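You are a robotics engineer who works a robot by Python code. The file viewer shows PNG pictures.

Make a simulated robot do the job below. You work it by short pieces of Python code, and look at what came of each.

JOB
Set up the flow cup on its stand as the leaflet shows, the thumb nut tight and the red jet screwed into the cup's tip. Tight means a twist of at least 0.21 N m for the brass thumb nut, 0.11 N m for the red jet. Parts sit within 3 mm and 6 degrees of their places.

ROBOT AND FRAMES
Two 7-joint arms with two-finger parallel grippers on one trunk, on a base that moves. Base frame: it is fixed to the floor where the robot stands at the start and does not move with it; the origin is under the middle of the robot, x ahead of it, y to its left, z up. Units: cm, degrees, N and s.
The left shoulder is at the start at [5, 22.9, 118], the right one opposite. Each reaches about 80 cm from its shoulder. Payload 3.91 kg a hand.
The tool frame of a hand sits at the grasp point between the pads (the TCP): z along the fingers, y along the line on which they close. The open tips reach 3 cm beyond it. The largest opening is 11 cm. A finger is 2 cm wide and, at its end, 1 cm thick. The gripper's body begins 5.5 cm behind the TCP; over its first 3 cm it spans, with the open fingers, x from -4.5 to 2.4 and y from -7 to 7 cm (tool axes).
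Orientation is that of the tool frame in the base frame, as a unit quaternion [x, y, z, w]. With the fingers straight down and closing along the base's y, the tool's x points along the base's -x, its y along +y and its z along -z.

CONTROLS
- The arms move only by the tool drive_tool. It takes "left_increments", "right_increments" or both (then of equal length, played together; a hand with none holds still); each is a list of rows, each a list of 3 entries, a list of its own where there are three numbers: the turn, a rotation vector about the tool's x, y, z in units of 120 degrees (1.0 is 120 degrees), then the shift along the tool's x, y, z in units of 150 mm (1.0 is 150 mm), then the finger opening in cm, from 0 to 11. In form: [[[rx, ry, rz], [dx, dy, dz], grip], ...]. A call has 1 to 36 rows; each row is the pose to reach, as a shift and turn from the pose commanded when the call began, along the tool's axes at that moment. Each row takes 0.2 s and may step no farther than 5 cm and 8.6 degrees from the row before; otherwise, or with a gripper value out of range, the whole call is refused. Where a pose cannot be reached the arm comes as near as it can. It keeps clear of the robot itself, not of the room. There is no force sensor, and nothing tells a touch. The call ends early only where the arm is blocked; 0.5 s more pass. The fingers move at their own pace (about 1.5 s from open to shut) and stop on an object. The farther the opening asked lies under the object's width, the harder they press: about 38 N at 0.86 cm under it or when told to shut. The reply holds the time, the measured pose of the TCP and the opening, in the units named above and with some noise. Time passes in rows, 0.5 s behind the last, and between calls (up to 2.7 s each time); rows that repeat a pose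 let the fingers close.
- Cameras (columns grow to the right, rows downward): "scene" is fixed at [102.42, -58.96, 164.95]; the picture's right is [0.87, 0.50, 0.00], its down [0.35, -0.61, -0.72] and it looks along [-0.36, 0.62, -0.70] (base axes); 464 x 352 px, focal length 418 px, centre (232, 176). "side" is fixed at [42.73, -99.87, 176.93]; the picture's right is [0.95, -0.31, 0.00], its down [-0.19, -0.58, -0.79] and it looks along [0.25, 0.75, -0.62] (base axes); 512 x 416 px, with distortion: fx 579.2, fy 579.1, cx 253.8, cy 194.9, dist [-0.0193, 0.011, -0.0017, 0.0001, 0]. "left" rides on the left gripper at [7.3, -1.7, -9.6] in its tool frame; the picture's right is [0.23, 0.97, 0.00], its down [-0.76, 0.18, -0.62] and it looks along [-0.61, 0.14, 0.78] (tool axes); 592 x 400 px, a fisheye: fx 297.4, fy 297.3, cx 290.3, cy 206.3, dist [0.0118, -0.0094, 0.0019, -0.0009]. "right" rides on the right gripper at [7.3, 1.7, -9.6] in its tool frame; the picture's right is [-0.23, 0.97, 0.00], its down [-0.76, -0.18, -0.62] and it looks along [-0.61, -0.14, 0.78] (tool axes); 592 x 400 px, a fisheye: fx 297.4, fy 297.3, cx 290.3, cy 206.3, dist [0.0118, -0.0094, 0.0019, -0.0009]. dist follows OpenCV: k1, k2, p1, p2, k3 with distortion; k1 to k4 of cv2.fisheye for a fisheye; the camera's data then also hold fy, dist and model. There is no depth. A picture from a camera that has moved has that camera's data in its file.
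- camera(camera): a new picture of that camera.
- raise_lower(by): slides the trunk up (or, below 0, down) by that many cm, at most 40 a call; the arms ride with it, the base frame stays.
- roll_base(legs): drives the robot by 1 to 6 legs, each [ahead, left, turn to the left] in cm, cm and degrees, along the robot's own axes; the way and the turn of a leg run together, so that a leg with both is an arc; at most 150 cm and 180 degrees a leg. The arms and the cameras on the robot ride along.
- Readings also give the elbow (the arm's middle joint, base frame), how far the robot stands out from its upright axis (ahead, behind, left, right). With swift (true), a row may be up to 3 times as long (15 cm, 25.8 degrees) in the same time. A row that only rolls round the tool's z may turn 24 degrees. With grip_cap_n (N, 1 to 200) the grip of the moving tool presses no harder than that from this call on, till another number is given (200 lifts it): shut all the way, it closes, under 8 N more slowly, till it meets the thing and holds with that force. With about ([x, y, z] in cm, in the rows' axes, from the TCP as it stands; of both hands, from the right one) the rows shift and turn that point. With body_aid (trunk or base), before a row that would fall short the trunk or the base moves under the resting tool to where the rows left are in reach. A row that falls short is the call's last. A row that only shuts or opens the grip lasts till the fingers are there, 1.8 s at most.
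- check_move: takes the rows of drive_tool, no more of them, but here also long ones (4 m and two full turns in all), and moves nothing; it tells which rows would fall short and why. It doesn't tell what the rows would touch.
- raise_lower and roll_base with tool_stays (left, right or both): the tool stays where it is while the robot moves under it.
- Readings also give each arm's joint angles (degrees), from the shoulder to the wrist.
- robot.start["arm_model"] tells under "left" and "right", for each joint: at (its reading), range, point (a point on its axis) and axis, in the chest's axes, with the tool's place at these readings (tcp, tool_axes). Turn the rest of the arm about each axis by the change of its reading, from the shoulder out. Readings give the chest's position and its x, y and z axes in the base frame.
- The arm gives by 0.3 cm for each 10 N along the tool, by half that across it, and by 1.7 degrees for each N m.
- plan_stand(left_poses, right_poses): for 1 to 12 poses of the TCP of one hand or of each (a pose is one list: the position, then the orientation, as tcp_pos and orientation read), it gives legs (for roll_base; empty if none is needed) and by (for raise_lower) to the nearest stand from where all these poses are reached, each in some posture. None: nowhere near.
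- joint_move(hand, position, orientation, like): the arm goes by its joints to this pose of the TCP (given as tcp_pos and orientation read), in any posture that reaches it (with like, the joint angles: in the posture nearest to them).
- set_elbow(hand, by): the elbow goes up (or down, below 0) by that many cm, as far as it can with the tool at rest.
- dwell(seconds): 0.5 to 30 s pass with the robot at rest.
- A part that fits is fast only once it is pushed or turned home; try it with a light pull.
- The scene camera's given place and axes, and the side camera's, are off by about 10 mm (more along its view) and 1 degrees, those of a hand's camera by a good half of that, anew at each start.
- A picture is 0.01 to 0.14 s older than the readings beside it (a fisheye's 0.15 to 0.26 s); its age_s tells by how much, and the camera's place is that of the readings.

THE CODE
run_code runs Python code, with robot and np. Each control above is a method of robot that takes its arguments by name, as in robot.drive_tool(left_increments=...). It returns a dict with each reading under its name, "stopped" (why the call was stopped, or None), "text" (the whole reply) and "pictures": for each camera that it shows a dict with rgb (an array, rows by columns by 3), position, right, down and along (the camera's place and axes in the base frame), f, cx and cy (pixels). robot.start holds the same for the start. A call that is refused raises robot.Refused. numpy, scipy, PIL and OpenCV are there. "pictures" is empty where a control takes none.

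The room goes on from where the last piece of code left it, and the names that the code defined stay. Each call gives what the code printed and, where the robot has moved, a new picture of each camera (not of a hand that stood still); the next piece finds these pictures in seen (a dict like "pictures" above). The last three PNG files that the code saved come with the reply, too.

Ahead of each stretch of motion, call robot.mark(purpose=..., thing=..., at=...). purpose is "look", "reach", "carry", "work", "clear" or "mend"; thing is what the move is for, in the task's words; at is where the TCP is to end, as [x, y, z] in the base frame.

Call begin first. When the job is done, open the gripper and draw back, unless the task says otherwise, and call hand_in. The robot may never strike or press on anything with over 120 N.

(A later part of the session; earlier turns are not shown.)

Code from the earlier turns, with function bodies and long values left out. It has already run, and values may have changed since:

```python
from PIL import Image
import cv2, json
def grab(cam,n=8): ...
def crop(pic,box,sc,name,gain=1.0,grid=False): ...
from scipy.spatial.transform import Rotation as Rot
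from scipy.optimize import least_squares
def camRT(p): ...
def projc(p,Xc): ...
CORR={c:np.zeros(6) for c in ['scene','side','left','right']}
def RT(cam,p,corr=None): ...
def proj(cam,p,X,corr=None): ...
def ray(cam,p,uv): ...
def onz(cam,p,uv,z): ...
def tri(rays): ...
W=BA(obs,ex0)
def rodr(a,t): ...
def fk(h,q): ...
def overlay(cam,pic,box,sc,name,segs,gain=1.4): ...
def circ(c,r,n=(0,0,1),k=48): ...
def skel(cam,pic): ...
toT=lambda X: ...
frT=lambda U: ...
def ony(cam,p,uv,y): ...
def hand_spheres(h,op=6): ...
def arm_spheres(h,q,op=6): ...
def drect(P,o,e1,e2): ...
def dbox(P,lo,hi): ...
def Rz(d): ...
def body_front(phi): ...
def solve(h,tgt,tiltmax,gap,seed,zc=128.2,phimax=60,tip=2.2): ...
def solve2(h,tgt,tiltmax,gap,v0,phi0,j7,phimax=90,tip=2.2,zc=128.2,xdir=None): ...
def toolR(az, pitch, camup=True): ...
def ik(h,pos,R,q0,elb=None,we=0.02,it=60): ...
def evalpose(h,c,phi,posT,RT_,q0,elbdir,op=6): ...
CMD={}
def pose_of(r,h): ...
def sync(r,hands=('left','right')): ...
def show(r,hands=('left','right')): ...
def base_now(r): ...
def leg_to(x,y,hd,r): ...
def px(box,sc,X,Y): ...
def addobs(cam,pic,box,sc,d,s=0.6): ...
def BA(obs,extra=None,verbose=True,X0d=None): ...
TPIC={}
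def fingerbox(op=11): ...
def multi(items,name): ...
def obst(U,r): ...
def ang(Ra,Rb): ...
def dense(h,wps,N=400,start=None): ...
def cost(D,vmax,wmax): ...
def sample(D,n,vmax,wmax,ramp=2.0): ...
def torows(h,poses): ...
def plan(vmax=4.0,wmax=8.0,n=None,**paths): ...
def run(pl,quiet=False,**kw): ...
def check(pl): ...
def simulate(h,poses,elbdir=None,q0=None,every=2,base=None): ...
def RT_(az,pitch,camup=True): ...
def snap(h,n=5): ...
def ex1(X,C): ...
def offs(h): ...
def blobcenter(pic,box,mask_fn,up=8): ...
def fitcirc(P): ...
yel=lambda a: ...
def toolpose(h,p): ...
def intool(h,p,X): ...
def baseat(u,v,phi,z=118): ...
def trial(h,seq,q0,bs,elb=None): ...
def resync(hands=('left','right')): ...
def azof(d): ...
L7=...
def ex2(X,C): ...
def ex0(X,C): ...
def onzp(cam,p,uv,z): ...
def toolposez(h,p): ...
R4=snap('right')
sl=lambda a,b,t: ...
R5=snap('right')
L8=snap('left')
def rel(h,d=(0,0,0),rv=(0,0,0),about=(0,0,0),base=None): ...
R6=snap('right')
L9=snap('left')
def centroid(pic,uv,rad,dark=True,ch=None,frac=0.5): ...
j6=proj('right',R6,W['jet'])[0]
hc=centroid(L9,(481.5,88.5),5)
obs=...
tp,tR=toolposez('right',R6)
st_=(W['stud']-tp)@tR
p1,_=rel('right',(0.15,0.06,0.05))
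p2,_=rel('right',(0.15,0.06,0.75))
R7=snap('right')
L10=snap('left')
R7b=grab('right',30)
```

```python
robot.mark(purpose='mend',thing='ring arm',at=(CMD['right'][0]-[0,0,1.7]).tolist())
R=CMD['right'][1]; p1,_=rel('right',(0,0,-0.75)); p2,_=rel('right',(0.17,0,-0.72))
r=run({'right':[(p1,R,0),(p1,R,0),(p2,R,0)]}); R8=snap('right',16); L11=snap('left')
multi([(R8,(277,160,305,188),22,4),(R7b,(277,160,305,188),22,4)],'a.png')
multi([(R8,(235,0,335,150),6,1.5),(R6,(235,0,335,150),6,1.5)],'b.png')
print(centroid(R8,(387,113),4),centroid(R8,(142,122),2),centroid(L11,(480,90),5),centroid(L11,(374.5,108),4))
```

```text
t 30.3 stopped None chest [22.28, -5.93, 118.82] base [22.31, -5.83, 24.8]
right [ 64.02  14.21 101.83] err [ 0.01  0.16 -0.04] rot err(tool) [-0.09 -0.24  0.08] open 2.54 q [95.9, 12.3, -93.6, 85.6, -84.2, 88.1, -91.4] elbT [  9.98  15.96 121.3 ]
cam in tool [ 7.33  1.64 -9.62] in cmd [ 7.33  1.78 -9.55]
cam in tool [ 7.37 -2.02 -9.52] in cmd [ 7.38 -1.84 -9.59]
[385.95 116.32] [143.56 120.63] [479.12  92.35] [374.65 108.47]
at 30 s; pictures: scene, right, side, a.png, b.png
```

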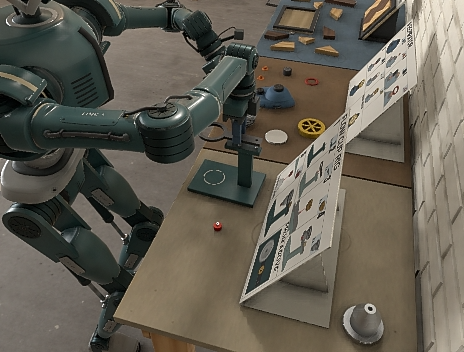

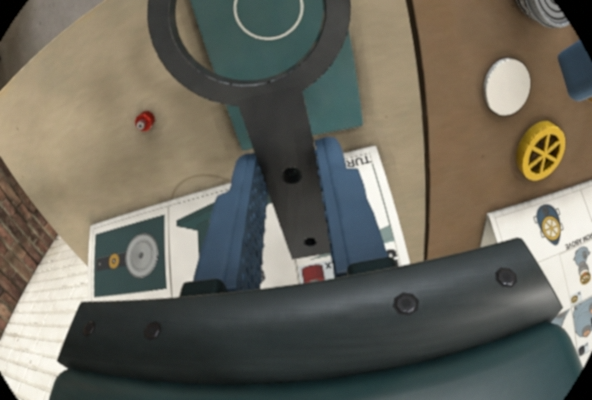

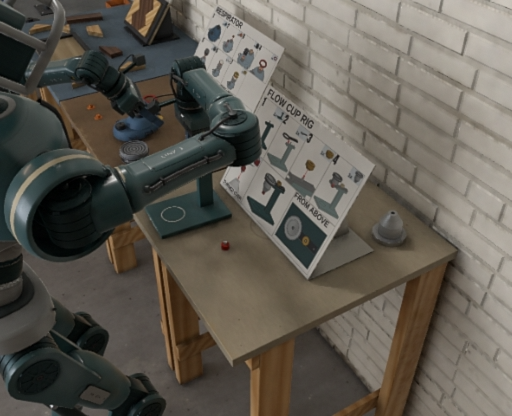

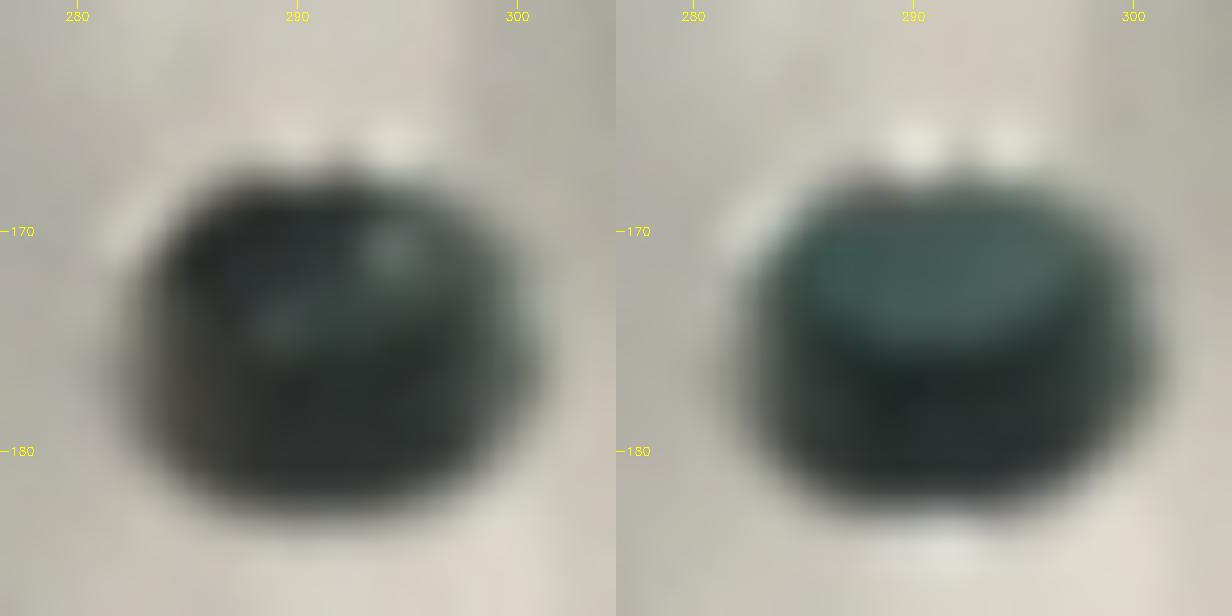

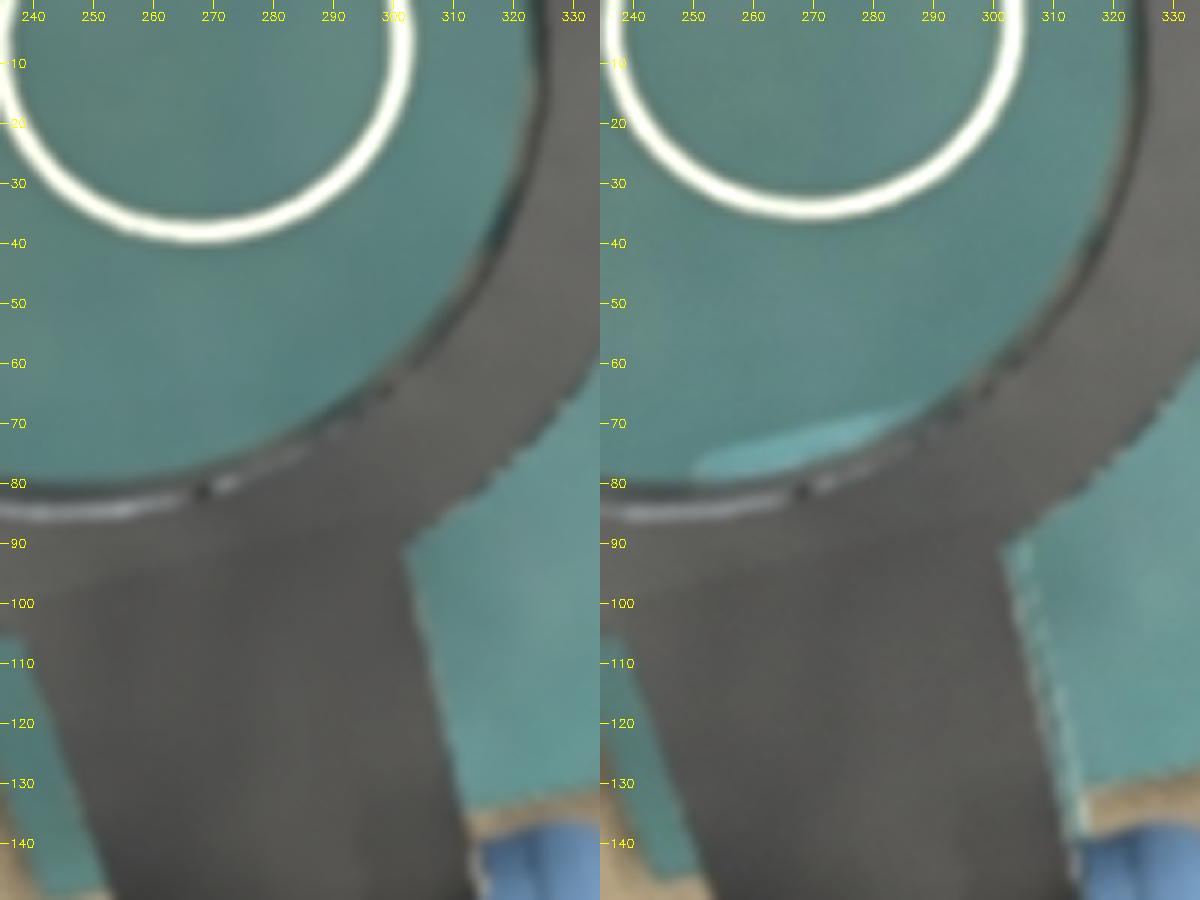

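```python
R=CMD['right'][1]; p1,_=rel('right',(0.02,-0.17,0)); p2,_=rel('right',(0.02,-0.17,0.45))
robot.mark(purpose='carry',thing='ring arm',at=(CMD['right'][0]-[0,0,2.1]).tolist())
r=run({'right':[(p1,R,0),(p1,R,0),((p1+p2)/2,R,0),(p2,R,0)]}); R9=snap('right',16); L12=snap('left')
multi([(R9,(277,160,305,188),22,4),(R8,(277,160,305,188),22,4)],'a.png')
print(centroid(R9,(387,116),4),centroid(L12,(478,93),5),centroid(L12,(374.5,108),4))
```

```text
t 31.1 stopped None chest [22.27, -5.92, 118.83] base [22.31, -5.83, 24.8]
right [ 64.16  13.91 101.84] err [0.14 0.03 0.42] rot err(tool) [-0.2  -0.36  0.2 ] open 2.54 q [95.9, 12.9, -93.7, 86.2, -84.5, 87.8, -91.4] elbT [ 10.18  15.71 121.79]
cam in tool [ 7.29  1.69 -9.55] in cmd [ 7.2   1.68 -9.93]
cam in tool [ 7.38 -2.03 -9.51] in cmd [ 7.38 -1.84 -9.58]
[387.35 116.17] [480.38  93.29] [374.56 108.35]
at 31 s; pictures: scene, side, a.png
```

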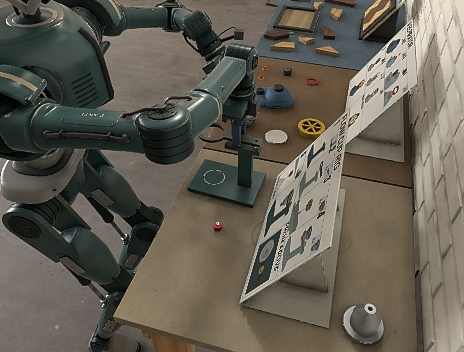

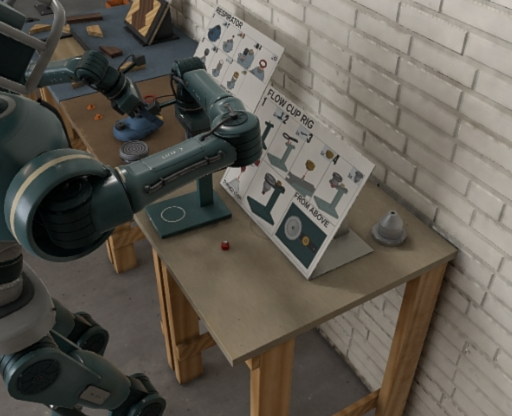

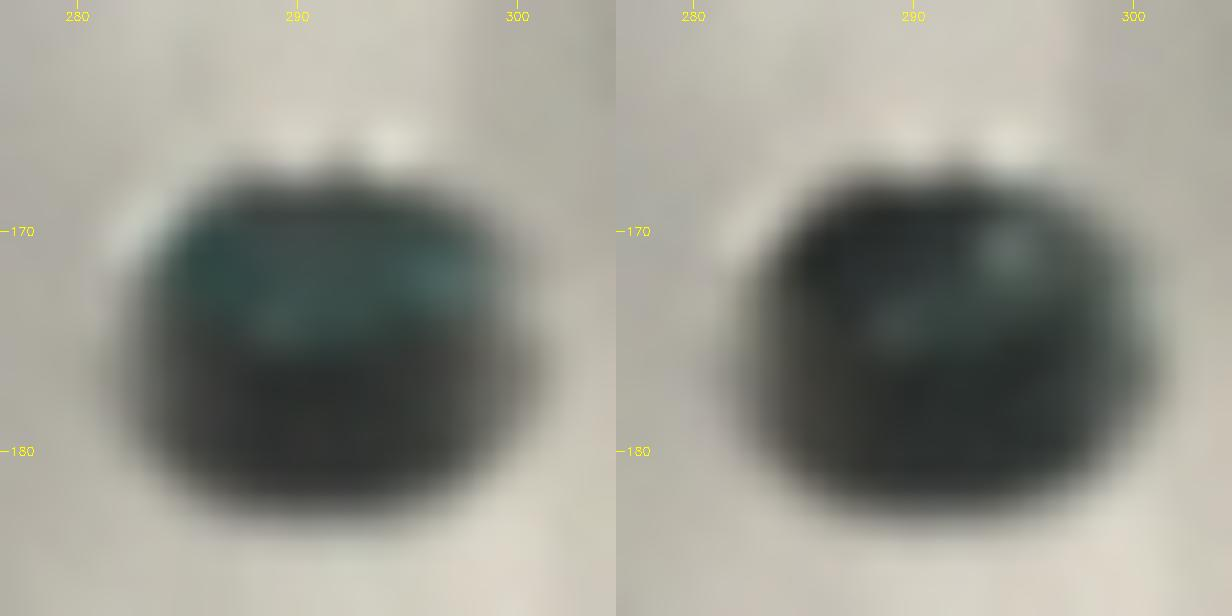

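```python
R=CMD['right'][1]; ps=[rel('right',d)[0] for d in [(0.07,0,-0.1),(0.14,0,-0.1),(0.19,0,-0.05),(0.19,0,0)]]
r=run({'right':[(p,R,0) for p in ps]}); R10=snap('right',16); L13=snap('left')
multi([(R10,(277,160,305,188),22,4),(R9,(277,160,305,188),22,4)],'a.png')
print(centroid(R10,(387,117),4),centroid(L13,(478,94),5),centroid(L13,(374.5,108),4))
crop(L13,(420,60,570,240),6,'b.png',1.3,10)
```

```text
t 32.2 stopped None chest [22.26, -5.93, 118.83] base [22.31, -5.83, 24.8]
right [ 64.14  13.9  101.83] err [0.31 0.05 0.41] rot err(tool) [-0.28 -0.71  0.2 ] open 2.54 q [95.9, 12.9, -93.7, 86.5, -84.8, 87.7, -91.1] elbT [  9.85  15.7  121.7 ]
cam in tool [ 7.23  1.72 -9.64] in cmd [ 7.02  1.69 -9.97]
cam in tool [ 7.38 -2.02 -9.52] in cmd [ 7.36 -1.84 -9.59]
[387.14 114.73] [481.03  93.66] [374.77 108.46]
at 32 s; pictures: scene, side, a.png, b.png
```

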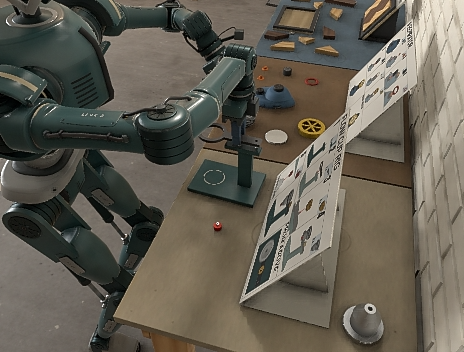

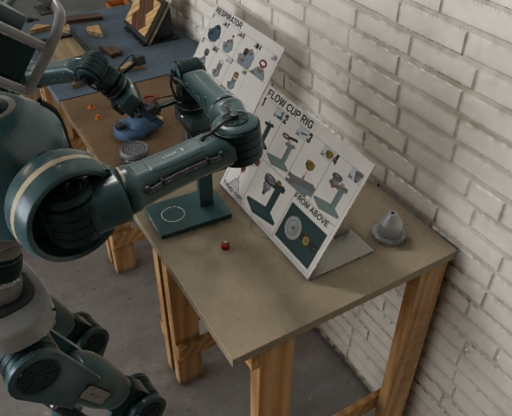

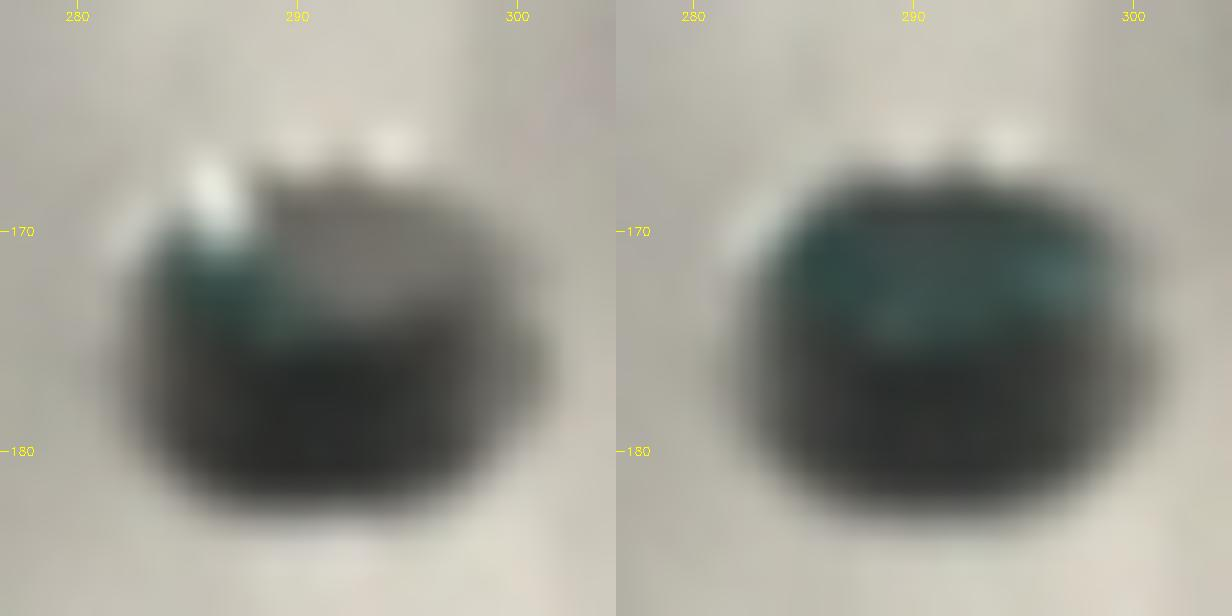

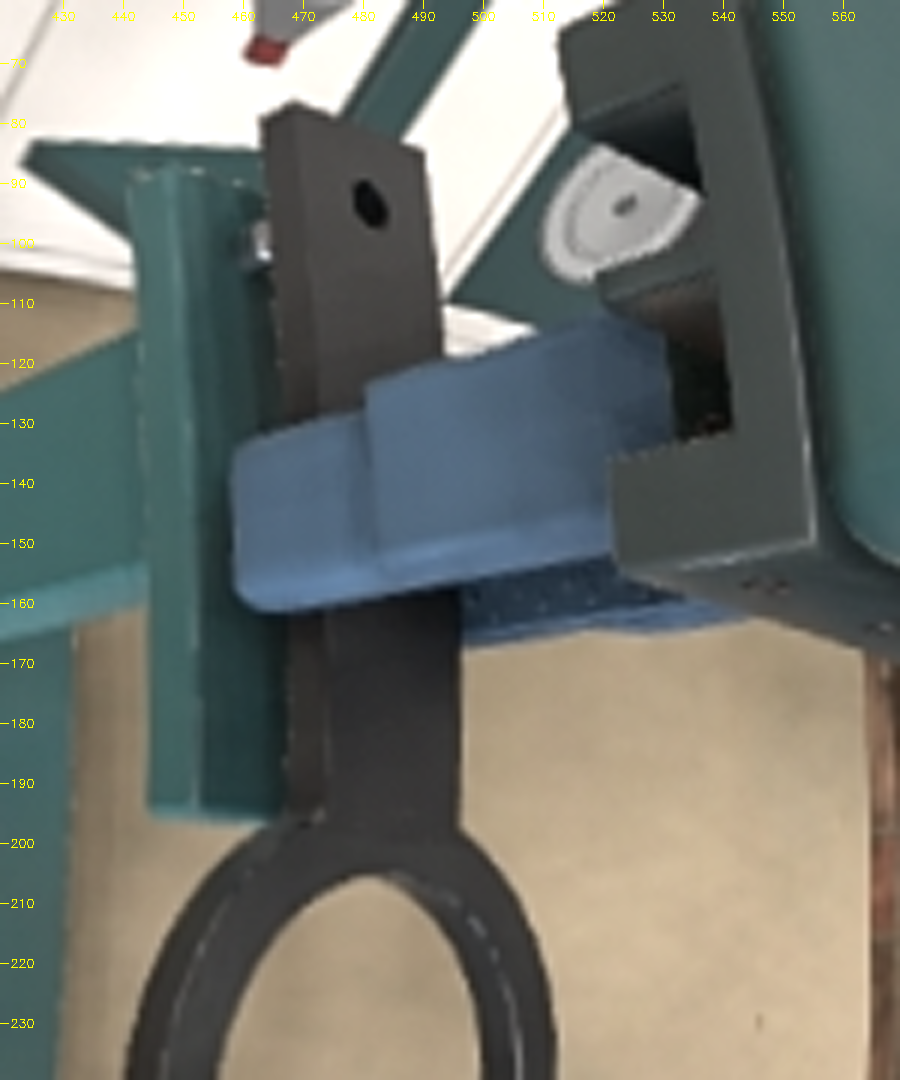

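```python
R=CMD['right'][1]; c0=np.array([-0.12,0.02,-0.42])
ds=[(0,0,-0.45),c0+[0,0,-0.05],c0]
for i in range(8):
    a=i*np.pi/3; ds.append(c0+[0.1*np.cos(a),0.1*np.sin(a),0.06+0.025*i])
ds+=[c0+[0,0,0.33],c0+[0,0,0.45]]
r=run({'right':[(rel('right',d)[0],R,0) for d in ds]}); R11=snap('right',16); L14=snap('left')
multi([(R11,(277,160,305,188),22,3),(R10,(277,160,305,188),22,4)],'a.png')
print(centroid(R11,(387,117),4),centroid(L14,(478,94),5),centroid(L14,(374.5,108),4))
```

```text
t 35.0 stopped None chest [22.16, -5.97, 118.71] base [22.31, -5.83, 24.8]
right [ 64.09  13.8  102.04] err [ 0.15 -0.09  0.65] rot err(tool) [-0.2  -0.36  0.2 ] open 2.54 q [95.8, 12.9, -93.6, 86.3, -84.5, 87.9, -91.2] elbT [  9.85  15.7  121.7 ]
cam in tool [ 7.26  1.74 -9.42] in cmd [  7.18   1.62 -10.03]
cam in tool [ 7.36 -1.96 -9.62] in cmd [ 7.33 -1.74 -9.75]
[388.36 116.66] [481.11  94.48] [374.48 108.13]
at 35 s; pictures: scene, side, a.png
```

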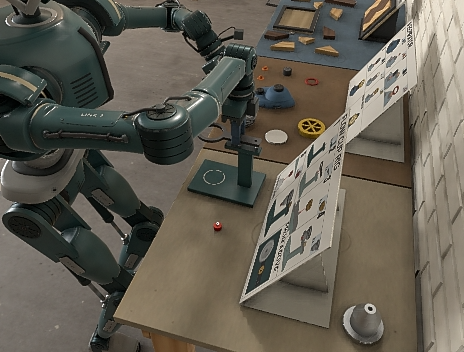

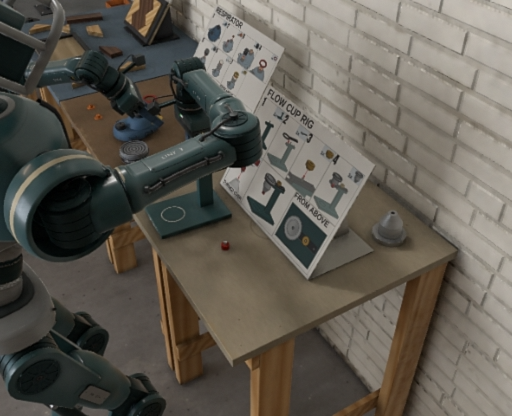

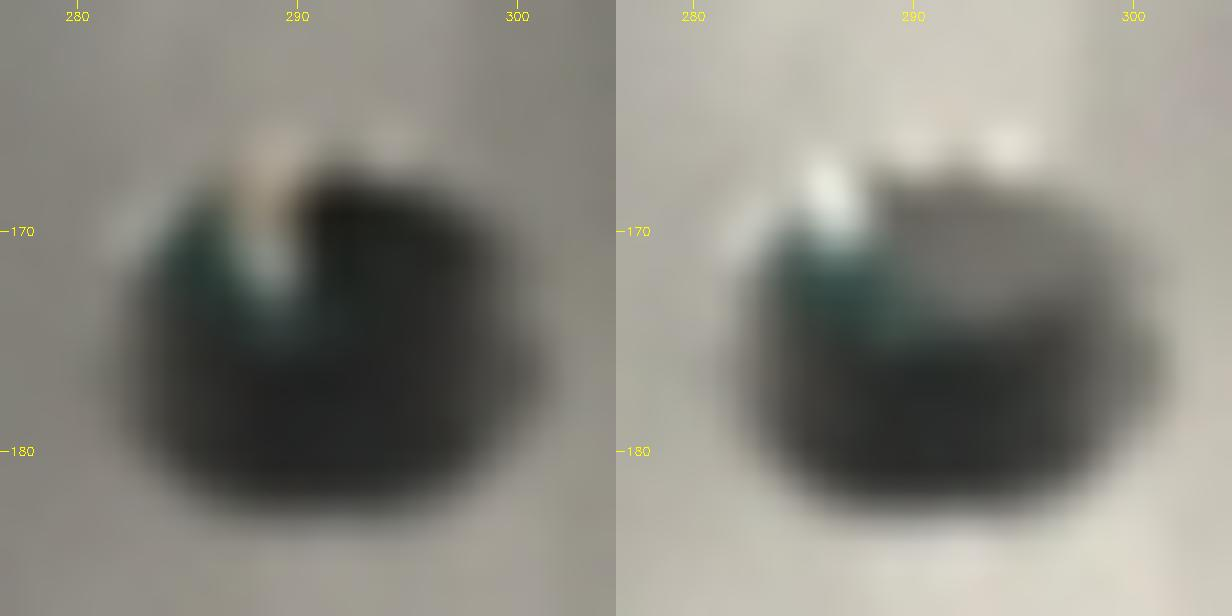

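```python
def leafplane():
    a,b,c=W['lB'],W['lBF'],W['lT']; n=np.cross(b-a,c-a); return a,n/np.linalg.norm(n)
def backproj(h,p,uv):
    c=CORR[h].copy(); CORR[h]=c+p.get('nz',0); t,d=ray(h,p,uv); CORR[h]=c
    X=t+d*((81.65-t[2])/d[:,2])[:,None]; ok=(d[:,2]<-0.1)
    U=toT(X); ok&=(U[:,0]>1)&(U[:,0]<60)&(U[:,1]>1)
    Xb=t+d*((82.92-t[2])/d[:,2])[:,None]; Ub=toT(Xb); inb=(Ub[:,0]>1.5)&(Ub[:,0]<22.2)&(Ub[:,1]>37.8)&(Ub[:,1]<53); X[inb]=Xb[inb]
    ok&=(toT(X)[:,1]<57)
    a,n=leafplane(); s=((a-t)@n)/(d@n); Xl=t+d*s[:,None]; Ul=toT(Xl); inl=(s>0)&(Ul[:,1]>10.6)&(Ul[:,1]<52)&(Ul[:,2]>82.1)&(Ul[:,2]<107.5)
    X[inl]=Xl[inl]; ok=(ok&(toT(X)[:,0]<25))|inl
    return X,ok
def gray(p):
    g=p['rgb'].mean(2).astype(np.float32); g=np.log(g+8); g=g-cv2.GaussianBlur(g,(0,0),6)
    return np.clip(128+g*110,0,255).astype(np.uint8)
def relpose(h,ref,p,mask,show_=None):
    g0,g1=gray(ref),gray(p)
    pts=cv2.goodFeaturesToTrack(g0,300,0.03,5,mask=mask)[:,0]
    X,ok=backproj(h,ref,pts); pts,X=pts[ok],X[ok]
    guess=proj(h,p,X,CORR[h]+ref.get('nz',0)).astype(np.float32)
    q,stt,er=cv2.calcOpticalFlowPyrLK(g0,g1,pts.astype(np.float32),guess.copy(),winSize=(11,11),maxLevel=1,flags=cv2.OPTFLOW_USE_INITIAL_FLOW,criteria=(3,50,0.002))
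    k=(stt[:,0]==1)&(np.linalg.norm(q-guess,axis=1)<7); q,X,pts=q[k],X[k],pts[k]
    so=least_squares(lambda v:(proj(h,p,X,CORR[h]+v)-q).ravel(),np.array(ref.get('nz',np.zeros(6)),float),loss='cauchy',f_scale=0.25)
    p['nz']=so.x
    if show_:
        im=np.clip(ref['rgb'],0,255).astype(np.uint8).copy()
        for a,e in zip(pts,np.linalg.norm(so.fun.reshape(-1,2),axis=1)): cv2.circle(im,(int(a[0]),int(a[1])),2,(0,255,0) if e<0.4 else (255,0,0),-1)
        Image.fromarray(cv2.resize(im,None,fx=2,fy=2)).save(show_)
    return len(q),np.median(np.abs(so.fun))
mR=np.full((400,592),255,np.uint8)
cv2.fillPoly(mR,[np.array([(0,400),(0,290),(170,285),(180,270),(222,145),(245,140),(228,112),(165,88),(135,30),(135,0),(362,0),(358,50),(318,100),(322,128),(345,130),(400,245),(525,225),(592,300),(592,400)])],0)
cv2.circle(mR,(255,5),62,255,-1)
refp=R6
for nm,p in [('R6',R6),('R7',R7b),('R8',R8),('R9',R9),('R10',R10),('R11',R11)]:
    info=relpose('right',refp,p,mR,'a.png') if p is not refp else ''
    tp,tR=toolposez('right',p); s_=(W['stud']-tp)@tR; cp,cR,_=p['cmd']
    print(nm,info,'stud in tool',s_.round(3).tolist(),'| cmd: stud in cmd',((W['stud']-cp)@cR).round(3).tolist(),'rot',np.degrees(Rot.from_matrix(cR.T@tR).as_rotvec()),'reported',((W['stud']-toolpose('right',p)[0])@toolpose('right',p)[1]))
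```

```text
R6  stud in tool [-0.264, 0.071, 3.612] | cmd: stud in cmd [-0.255, 0.108, 3.475] rot [ 0.23 -0.48  0.35] reported [-0.39 -0.15  3.52]
Traceback (most recent call last):
  File "code46", line 36, in <module>
    tp,tR=toolposez('right',p); s_=(W['stud']-tp)@tR; cp,cR,_=p['cmd']
                                                              ~^^^^^^^
KeyError: 'cmd'
at 35 s; pictures: a.png
```

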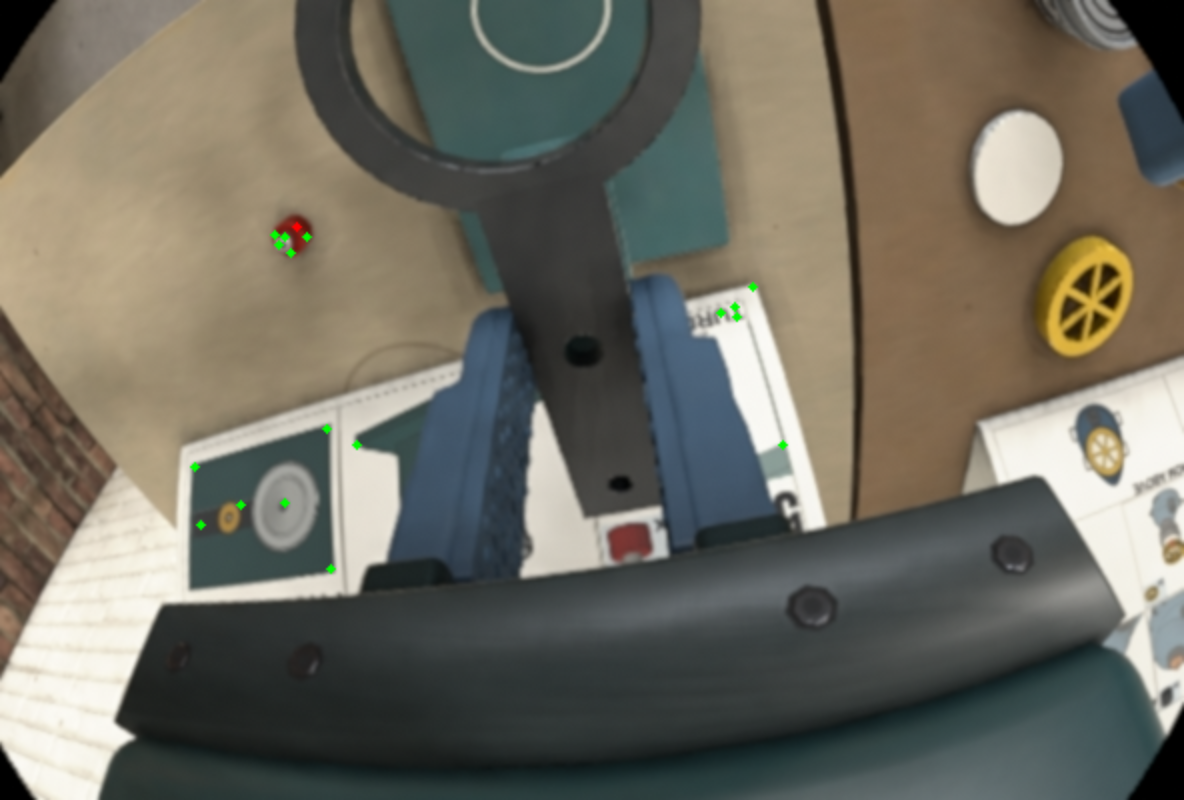

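```python
from scipy.ndimage import map_coordinates
def backproj(h,p,uv):
    c=CORR[h].copy(); CORR[h]=c+p.get('nz',0); t,d=ray(h,p,uv); CORR[h]=c
    pz=lambda z:t+d*((z-t[2])/np.minimum(d[:,2],-1e-3))[:,None]
    X=pz(81.65); U=toT(X); ok=(d[:,2]<-0.1)&(U[:,0]>-0.3)&(U[:,0]<60)&(U[:,1]>-0.3)
    nb=U[:,1]>60; X[nb]=pz(82.6)[nb]; ok&=~(nb&(U[:,0]>38))
    Xb=pz(82.92); Ub=toT(Xb); inb=(Ub[:,0]>1.5)&(Ub[:,0]<22.2)&(Ub[:,1]>37.8)&(Ub[:,1]<53); X[inb]=Xb[inb]
    a,n=leafplane(); s=((a-t)@n)/(d@n); Xl=t+d*s[:,None]; Ul=toT(Xl); inl=(s>0)&(Ul[:,1]>9.9)&(Ul[:,1]<52.6)&(Ul[:,2]>81.9)&(Ul[:,2]<107.5)
    X[inl]=Xl[inl]; ok=(ok&((toT(X)[:,0]<25)|nb))|inl
    return X,ok
def gf(p,s=0.8):
    g=np.log(p['rgb'].mean(2).astype(np.float32)+10); return cv2.GaussianBlur(g,(0,0),s)-cv2.GaussianBlur(g,(0,0),5)
def relpose(h,ref,p,mask,show_=None):
    g0=gf(ref); gm=np.hypot(*np.gradient(g0)); yy,xx=np.nonzero((gm>0.015)&(mask>0)); uv=np.c_[xx,yy].astype(float)
    X,ok=backproj(h,ref,uv); uv,X=uv[ok],X[ok]; v=np.array(p.get('nz',ref.get('nz',np.zeros(6))),float)
    for s_ in (2.5,1.3,0.8):
        a,b=gf(ref,s_),gf(p,s_); I0=a[uv[:,1].astype(int),uv[:,0].astype(int)]
        def f(v):
            q=proj(h,p,X,CORR[h]+v); return map_coordinates(b,[q[:,1],q[:,0]],order=1,mode='nearest')-I0
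        so=least_squares(f,v,loss='cauchy',f_scale=0.015,diff_step=None,x_scale=0.1,jac=lambda v:np.array([(f(v+e*0.02)-f(v-e*0.02))/0.04 for e in np.eye(6)]).T,max_nfev=25); v=so.x
    p['nz']=v
    if show_:
        im=np.clip(ref['rgb'],0,255).astype(np.uint8).copy(); im[uv[:,1].astype(int),uv[:,0].astype(int)]=np.where(np.abs(so.fun)[:,None]<0.03,[0,255,0],[255,0,0]); Image.fromarray(cv2.resize(im,None,fx=2,fy=2)).save(show_)
    return len(uv),round(float(np.median(np.abs(so.fun))),4)
R7b['cmd']=R7['cmd']
for nm,p in [('R6',R6),('R7',R7b),('R8',R8),('R9',R9),('R10',R10),('R11',R11)]:
    info=relpose('right',refp,p,mR,'a.png') if p is not refp else ''
    tp,tR=toolposez('right',p); s_=(W['stud']-tp)@tR; cp,cR,_=p['cmd']
    print(nm,info,'stud in tool',s_.round(3).tolist(),'| in cmd',((W['stud']-cp)@cR).round(3).tolist(),'rot',np.degrees(Rot.from_matrix(cR.T@tR).as_rotvec()),'reported',((W['stud']-toolpose('right',p)[0])@toolpose('right',p)[1]))
```

```text
R6  stud in tool [-0.264, 0.071, 3.612] | in cmd [-0.255, 0.108, 3.475] rot [ 0.23 -0.48  0.35] reported [-0.39 -0.15  3.52]
R7 (26012, 0.0081) stud in tool [-0.326, -0.127, 3.42] | in cmd [-0.405, 0.048, 2.725] rot [ 0.16 -0.61  0.34] reported [-0.36 -0.    3.41]
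R8 (26012, 0.0092) stud in tool [-0.563, -0.167, 3.464] | in cmd [-0.575, 0.048, 3.445] rot [ 0.22 -0.48  0.31] reported [-0.75 -0.07  3.43]
R9 (26012, 0.0087) stud in tool [-0.563, 0.004, 3.462] | in cmd [-0.595, 0.218, 2.995] rot [ 0.2  -0.45  0.34] reported [-0.61  0.15  3.36]
R10 (26012, 0.0085) stud in tool [-0.563, 0.059, 3.383] | in cmd [-0.785, 0.218, 2.995] rot [-0.07 -0.96  0.42] reported [-0.57  0.12  3.44]
R11 (26012, 0.0092) stud in tool [-0.688, 0.119, 3.434] | in cmd [-0.665, 0.198, 2.965] rot [ 0.14 -0.61  0.37] reported [-0.67  0.22  3.43]
at 35 s; pictures: a.png
```

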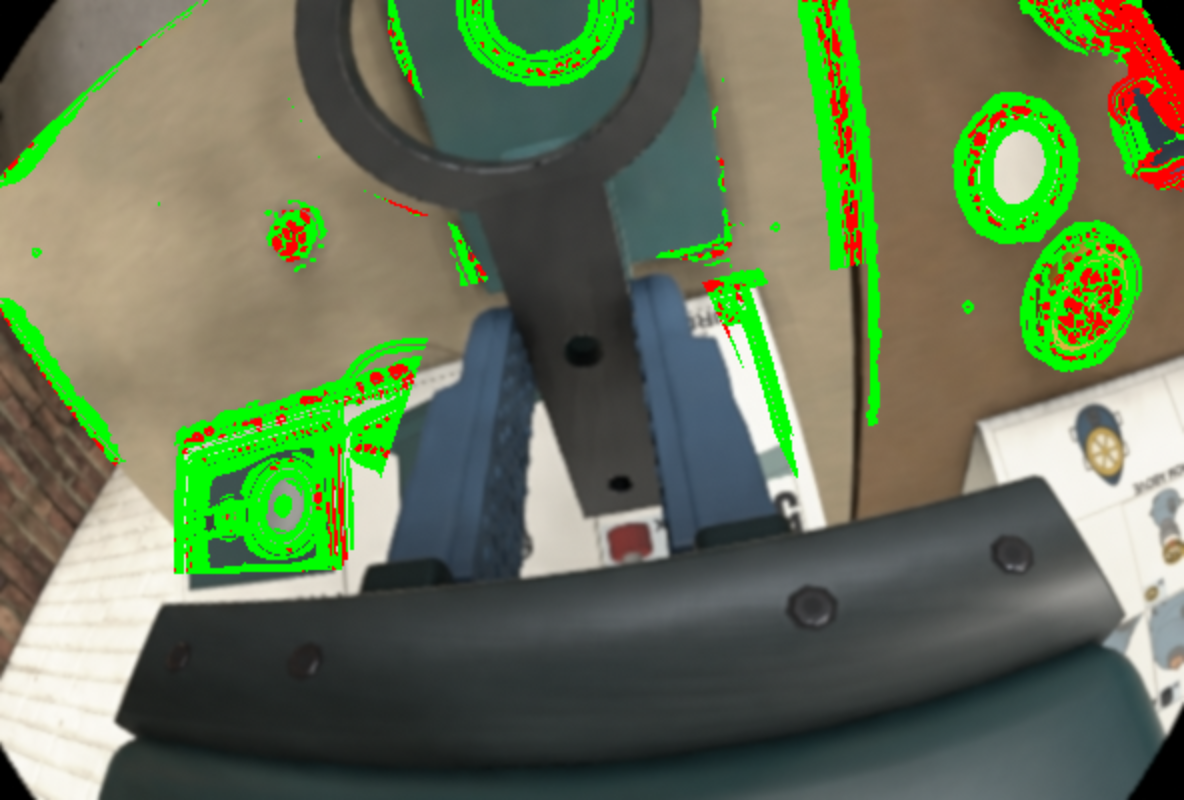

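```python
def hover(name=''):
    p=snap('right',16); p['nz']=R6['nz'].copy(); relpose('right',R6,p,mR)
    tp,tR=toolposez('right',p); s_=(W['stud']-tp)@tR; cp,cR,_=p['cmd']
    print(name,'stud in tool',s_.round(3).tolist(),'| in cmd',((W['stud']-cp)@cR).round(3).tolist(),'rot',np.degrees(Rot.from_matrix(cR.T@tR).as_rotvec()),'pin',((W['pin']-tp)@tR).round(3).tolist())
    return p,s_
R=CMD['right'][1]
robot.mark(purpose='mend',thing='ring arm',at=(CMD['right'][0]-[0,0,1.7]).tolist())
r=run({'right':[(rel('right',d)[0],R,0) for d in [(0,0,-0.6),(-0.145,0,-0.6),(-0.145,0,-0.58),(-0.145,0,-0.58)]]}); R12,s12=hover()
multi([(R12,(277,160,305,188),22,3),(R10,(277,160,305,188),22,4)],'a.png')
```

```text
t 35.9 stopped None chest [22.24, -5.98, 118.67] base [22.31, -5.83, 24.8]
right [ 64.06  13.91 102.04] err [-0.03 -0.    0.07] rot err(tool) [ 0.01 -0.11  0.08] open 2.54 q [96.0, 12.8, -93.4, 85.9, -84.2, 88.3, -91.5] elbT [ 10.1   15.85 121.67]
cam in tool [ 7.16  1.65 -9.55] in cmd [ 7.2   1.66 -9.61]
 stud in tool [-0.58, 0.122, 3.579] | in cmd [-0.52, 0.198, 3.545] rot [ 0.27 -0.42  0.34] pin [-4.94, 0.189, 4.757]
at 36 s; pictures: scene, side, a.png
```

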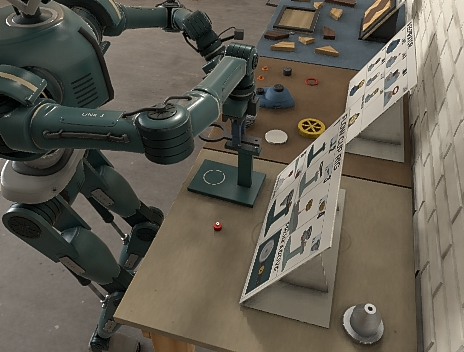

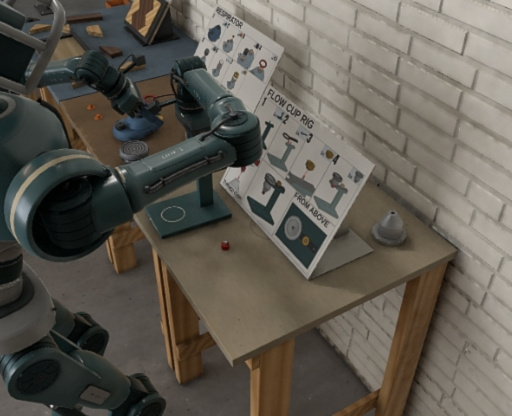

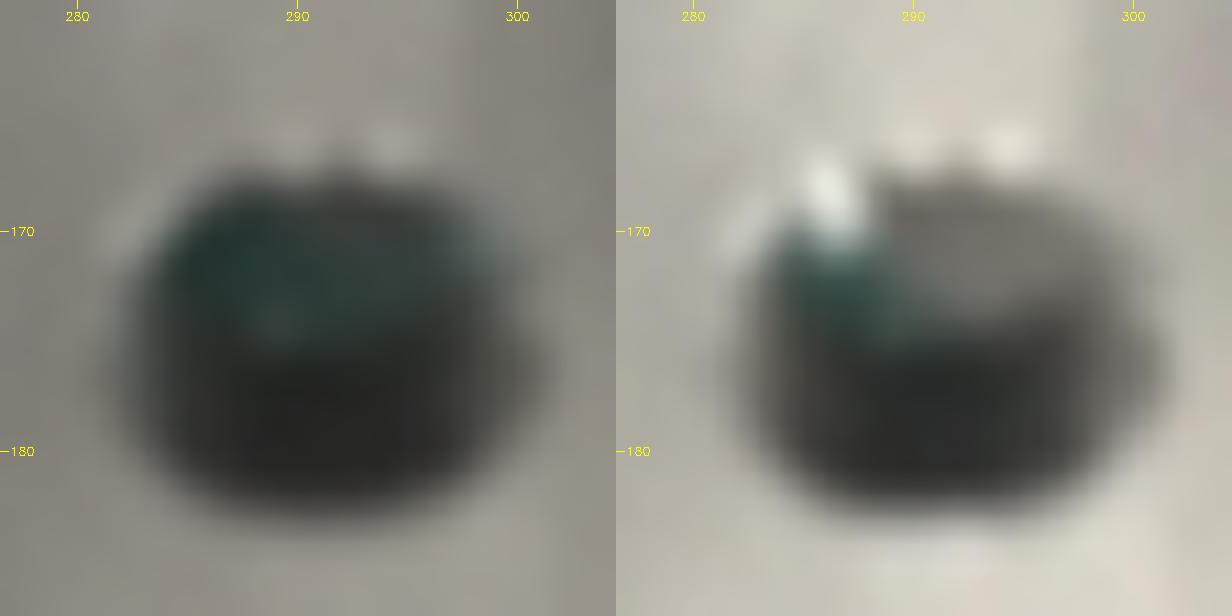

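```python
R13,s13=hover(); print(R13['age_s'],R12['age_s'],R13['position']-R12['position'])
```

```text
cam in tool [ 7.16  1.65 -9.55] in cmd [ 7.2   1.66 -9.61]
 stud in tool [-0.581, 0.122, 3.579] | in cmd [-0.52, 0.198, 3.545] rot [ 0.27 -0.42  0.34] pin [-4.94, 0.189, 4.757]
0.193 0.193 [0. 0. 0.]
at 36 s; pictures: none, as the robot has not moved
```

```python
R=CMD['right'][1]; d=np.array([-0.065,0.13,0.08])
r=run({'right':[(rel('right',d*[1,1,k])[0],R,0) for k in (0.3,0.7,1)]}); R14,s14=hover()
multi([(R14,(277,160,305,188),22,3),(R10,(277,160,305,188),22,4)],'a.png')
```

```text
t 36.8 stopped None chest [22.24, -5.98, 118.67] base [22.31, -5.83, 24.8]
right [ 64.12  14.12 101.93] err [-0.01  0.07  0.04] rot err(tool) [ 0.01 -0.11  0.08] open 2.54 q [95.8, 12.4, -93.5, 85.4, -84.4, 88.2, -91.7] elbT [ 10.19  16.13 121.7 ]
cam in tool [ 7.19  1.68 -9.53] in cmd [ 7.21  1.76 -9.56]
 stud in tool [-0.472, -0.03, 3.558] | in cmd [-0.455, 0.068, 3.465] rot [ 0.23 -0.49  0.33] pin [-4.83, 0.036, 4.741]
at 37 s; pictures: scene, side, a.png
```

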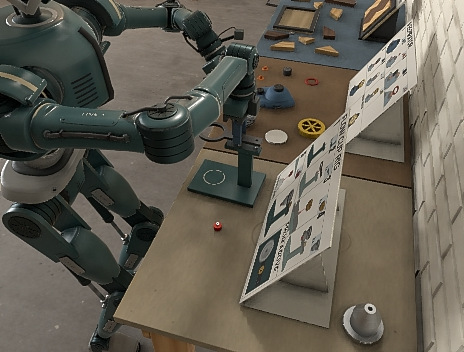

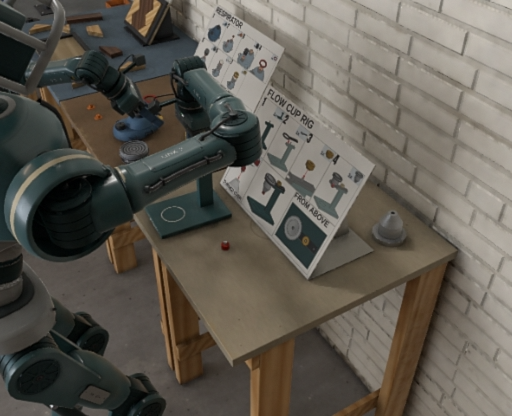

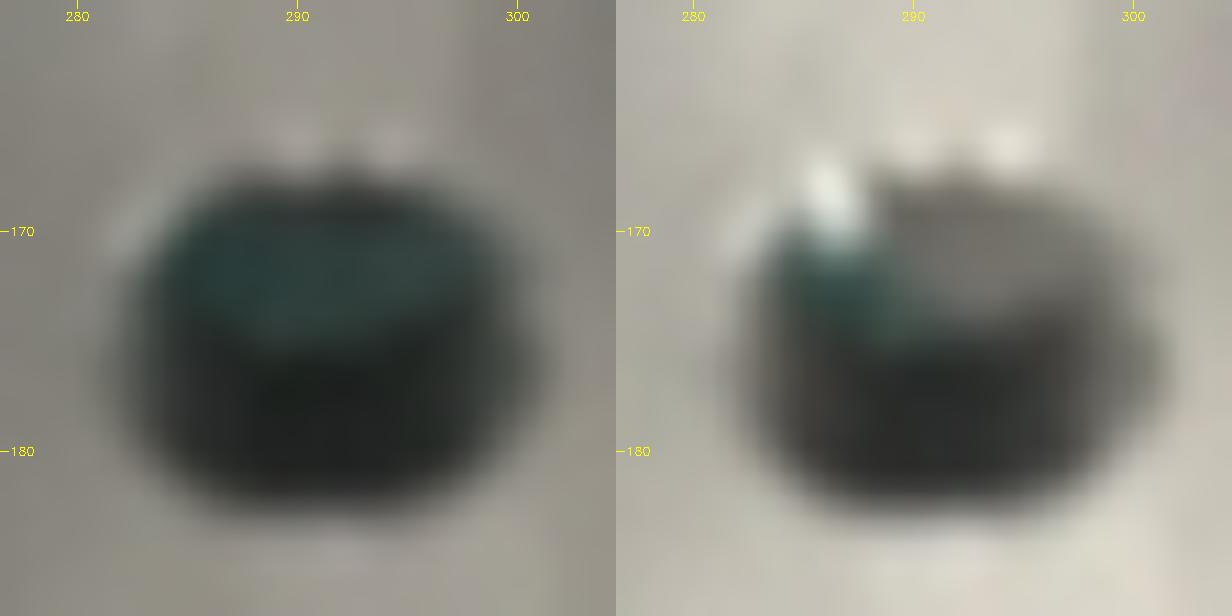

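```python
R=CMD['right'][1]
robot.mark(purpose='carry',thing='ring arm',at=(CMD['right'][0]-[0,0,2.1]).tolist())
r=run({'right':[(rel('right',(0.03,-0.01,z))[0],R,0) for z in (0.08,0.2,0.32,0.44,0.55)]}); R15,s15=hover()
multi([(R15,(277,160,305,188),22,3),(R10,(277,160,305,188),22,4)],'a.png')
```

```text
t 38.1 stopped None chest [22.24, -5.98, 118.67] base [22.31, -5.83, 24.8]
right [ 64.27  14.09 101.31] err [ 0.17  0.05 -0.03] rot err(tool) [ 0.01 -0.11  0.08] open 2.54 q [95.3, 12.4, -93.9, 85.3, -84.8, 87.7, -91.7] elbT [  9.86  16.11 121.34]
cam in tool [ 7.21  1.72 -9.4 ] in cmd [ 7.05  1.75 -9.36]
 stud in tool [-0.43, -0.091, 2.996] | in cmd [-0.485, 0.078, 2.915] rot [ 0.23 -0.39  0.34] pin [-4.79, -0.025, 4.171]
at 38 s; pictures: scene, right, side, a.png
```

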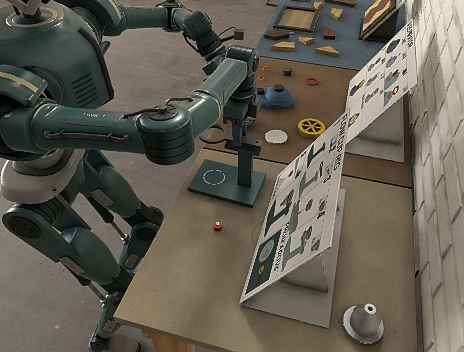

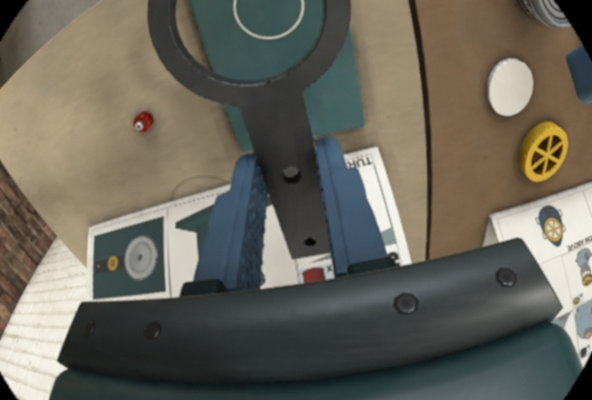

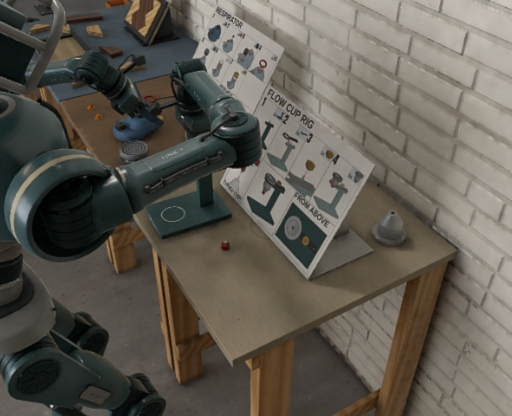

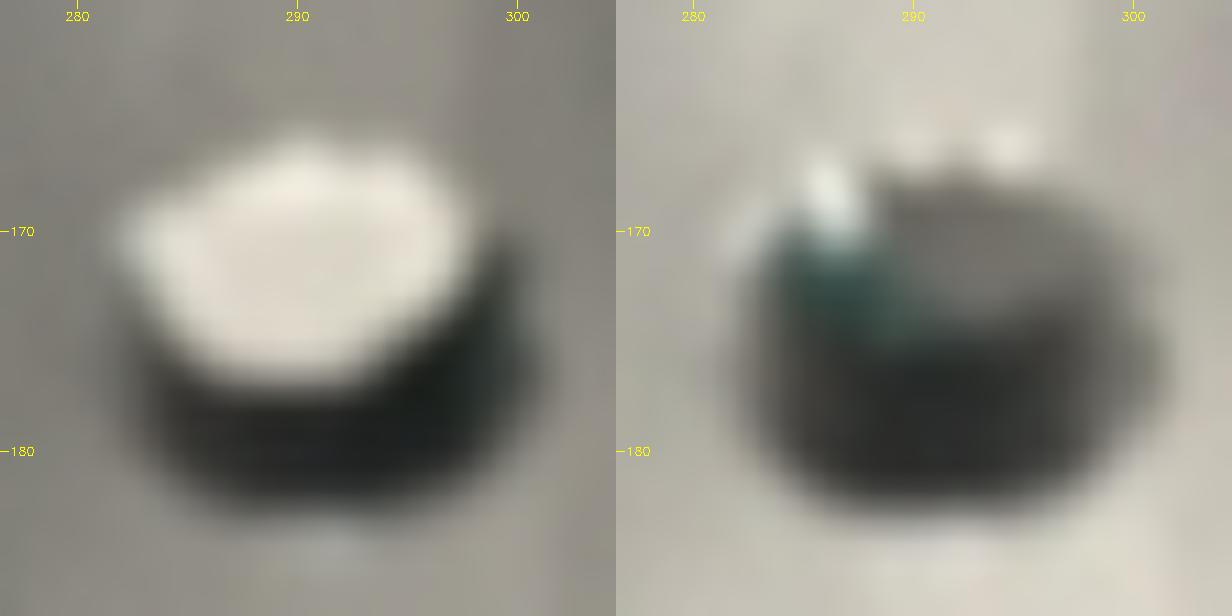

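```python
R=CMD['right'][1]
r=run({'right':[(rel('right',(0.0,-0.04*min(1,z*2),z))[0],R,0) for z in (0.2,0.45,0.7,0.9,1.08)]}); R16,s16=hover(); L15=snap('left')
multi([(R16,(265,150,335,265),8,2),(L15,(430,70,510,170),8,1.4)],'a.png'); print(centroid(R16,(309.7,241.3),8))
```

```text
t 39.4 stopped None chest [22.24, -5.99, 118.67] base [22.31, -5.83, 24.8]
right [ 64.18  14.04 100.24] err [ 0.07  0.04 -0.02] rot err(tool) [ 0.01 -0.11  0.08] open 2.54 q [94.3, 12.5, -94.5, 85.7, -85.7, 86.7, -91.5] elbT [  9.87  15.99 120.85]
cam in tool [ 7.33  1.69 -9.53] in cmd [ 7.27  1.73 -9.5 ]
 stud in tool [-0.49, -0.017, 1.94] | in cmd [-0.485, 0.118, 1.835] rot [ 0.25 -0.47  0.35] pin [-4.848, 0.05, 3.121]
cam in tool [ 7.4  -1.85 -9.63] in cmd [ 7.44 -1.67 -9.65]
[309.8 242.1]
at 39 s; pictures: scene, right, side, a.png
```

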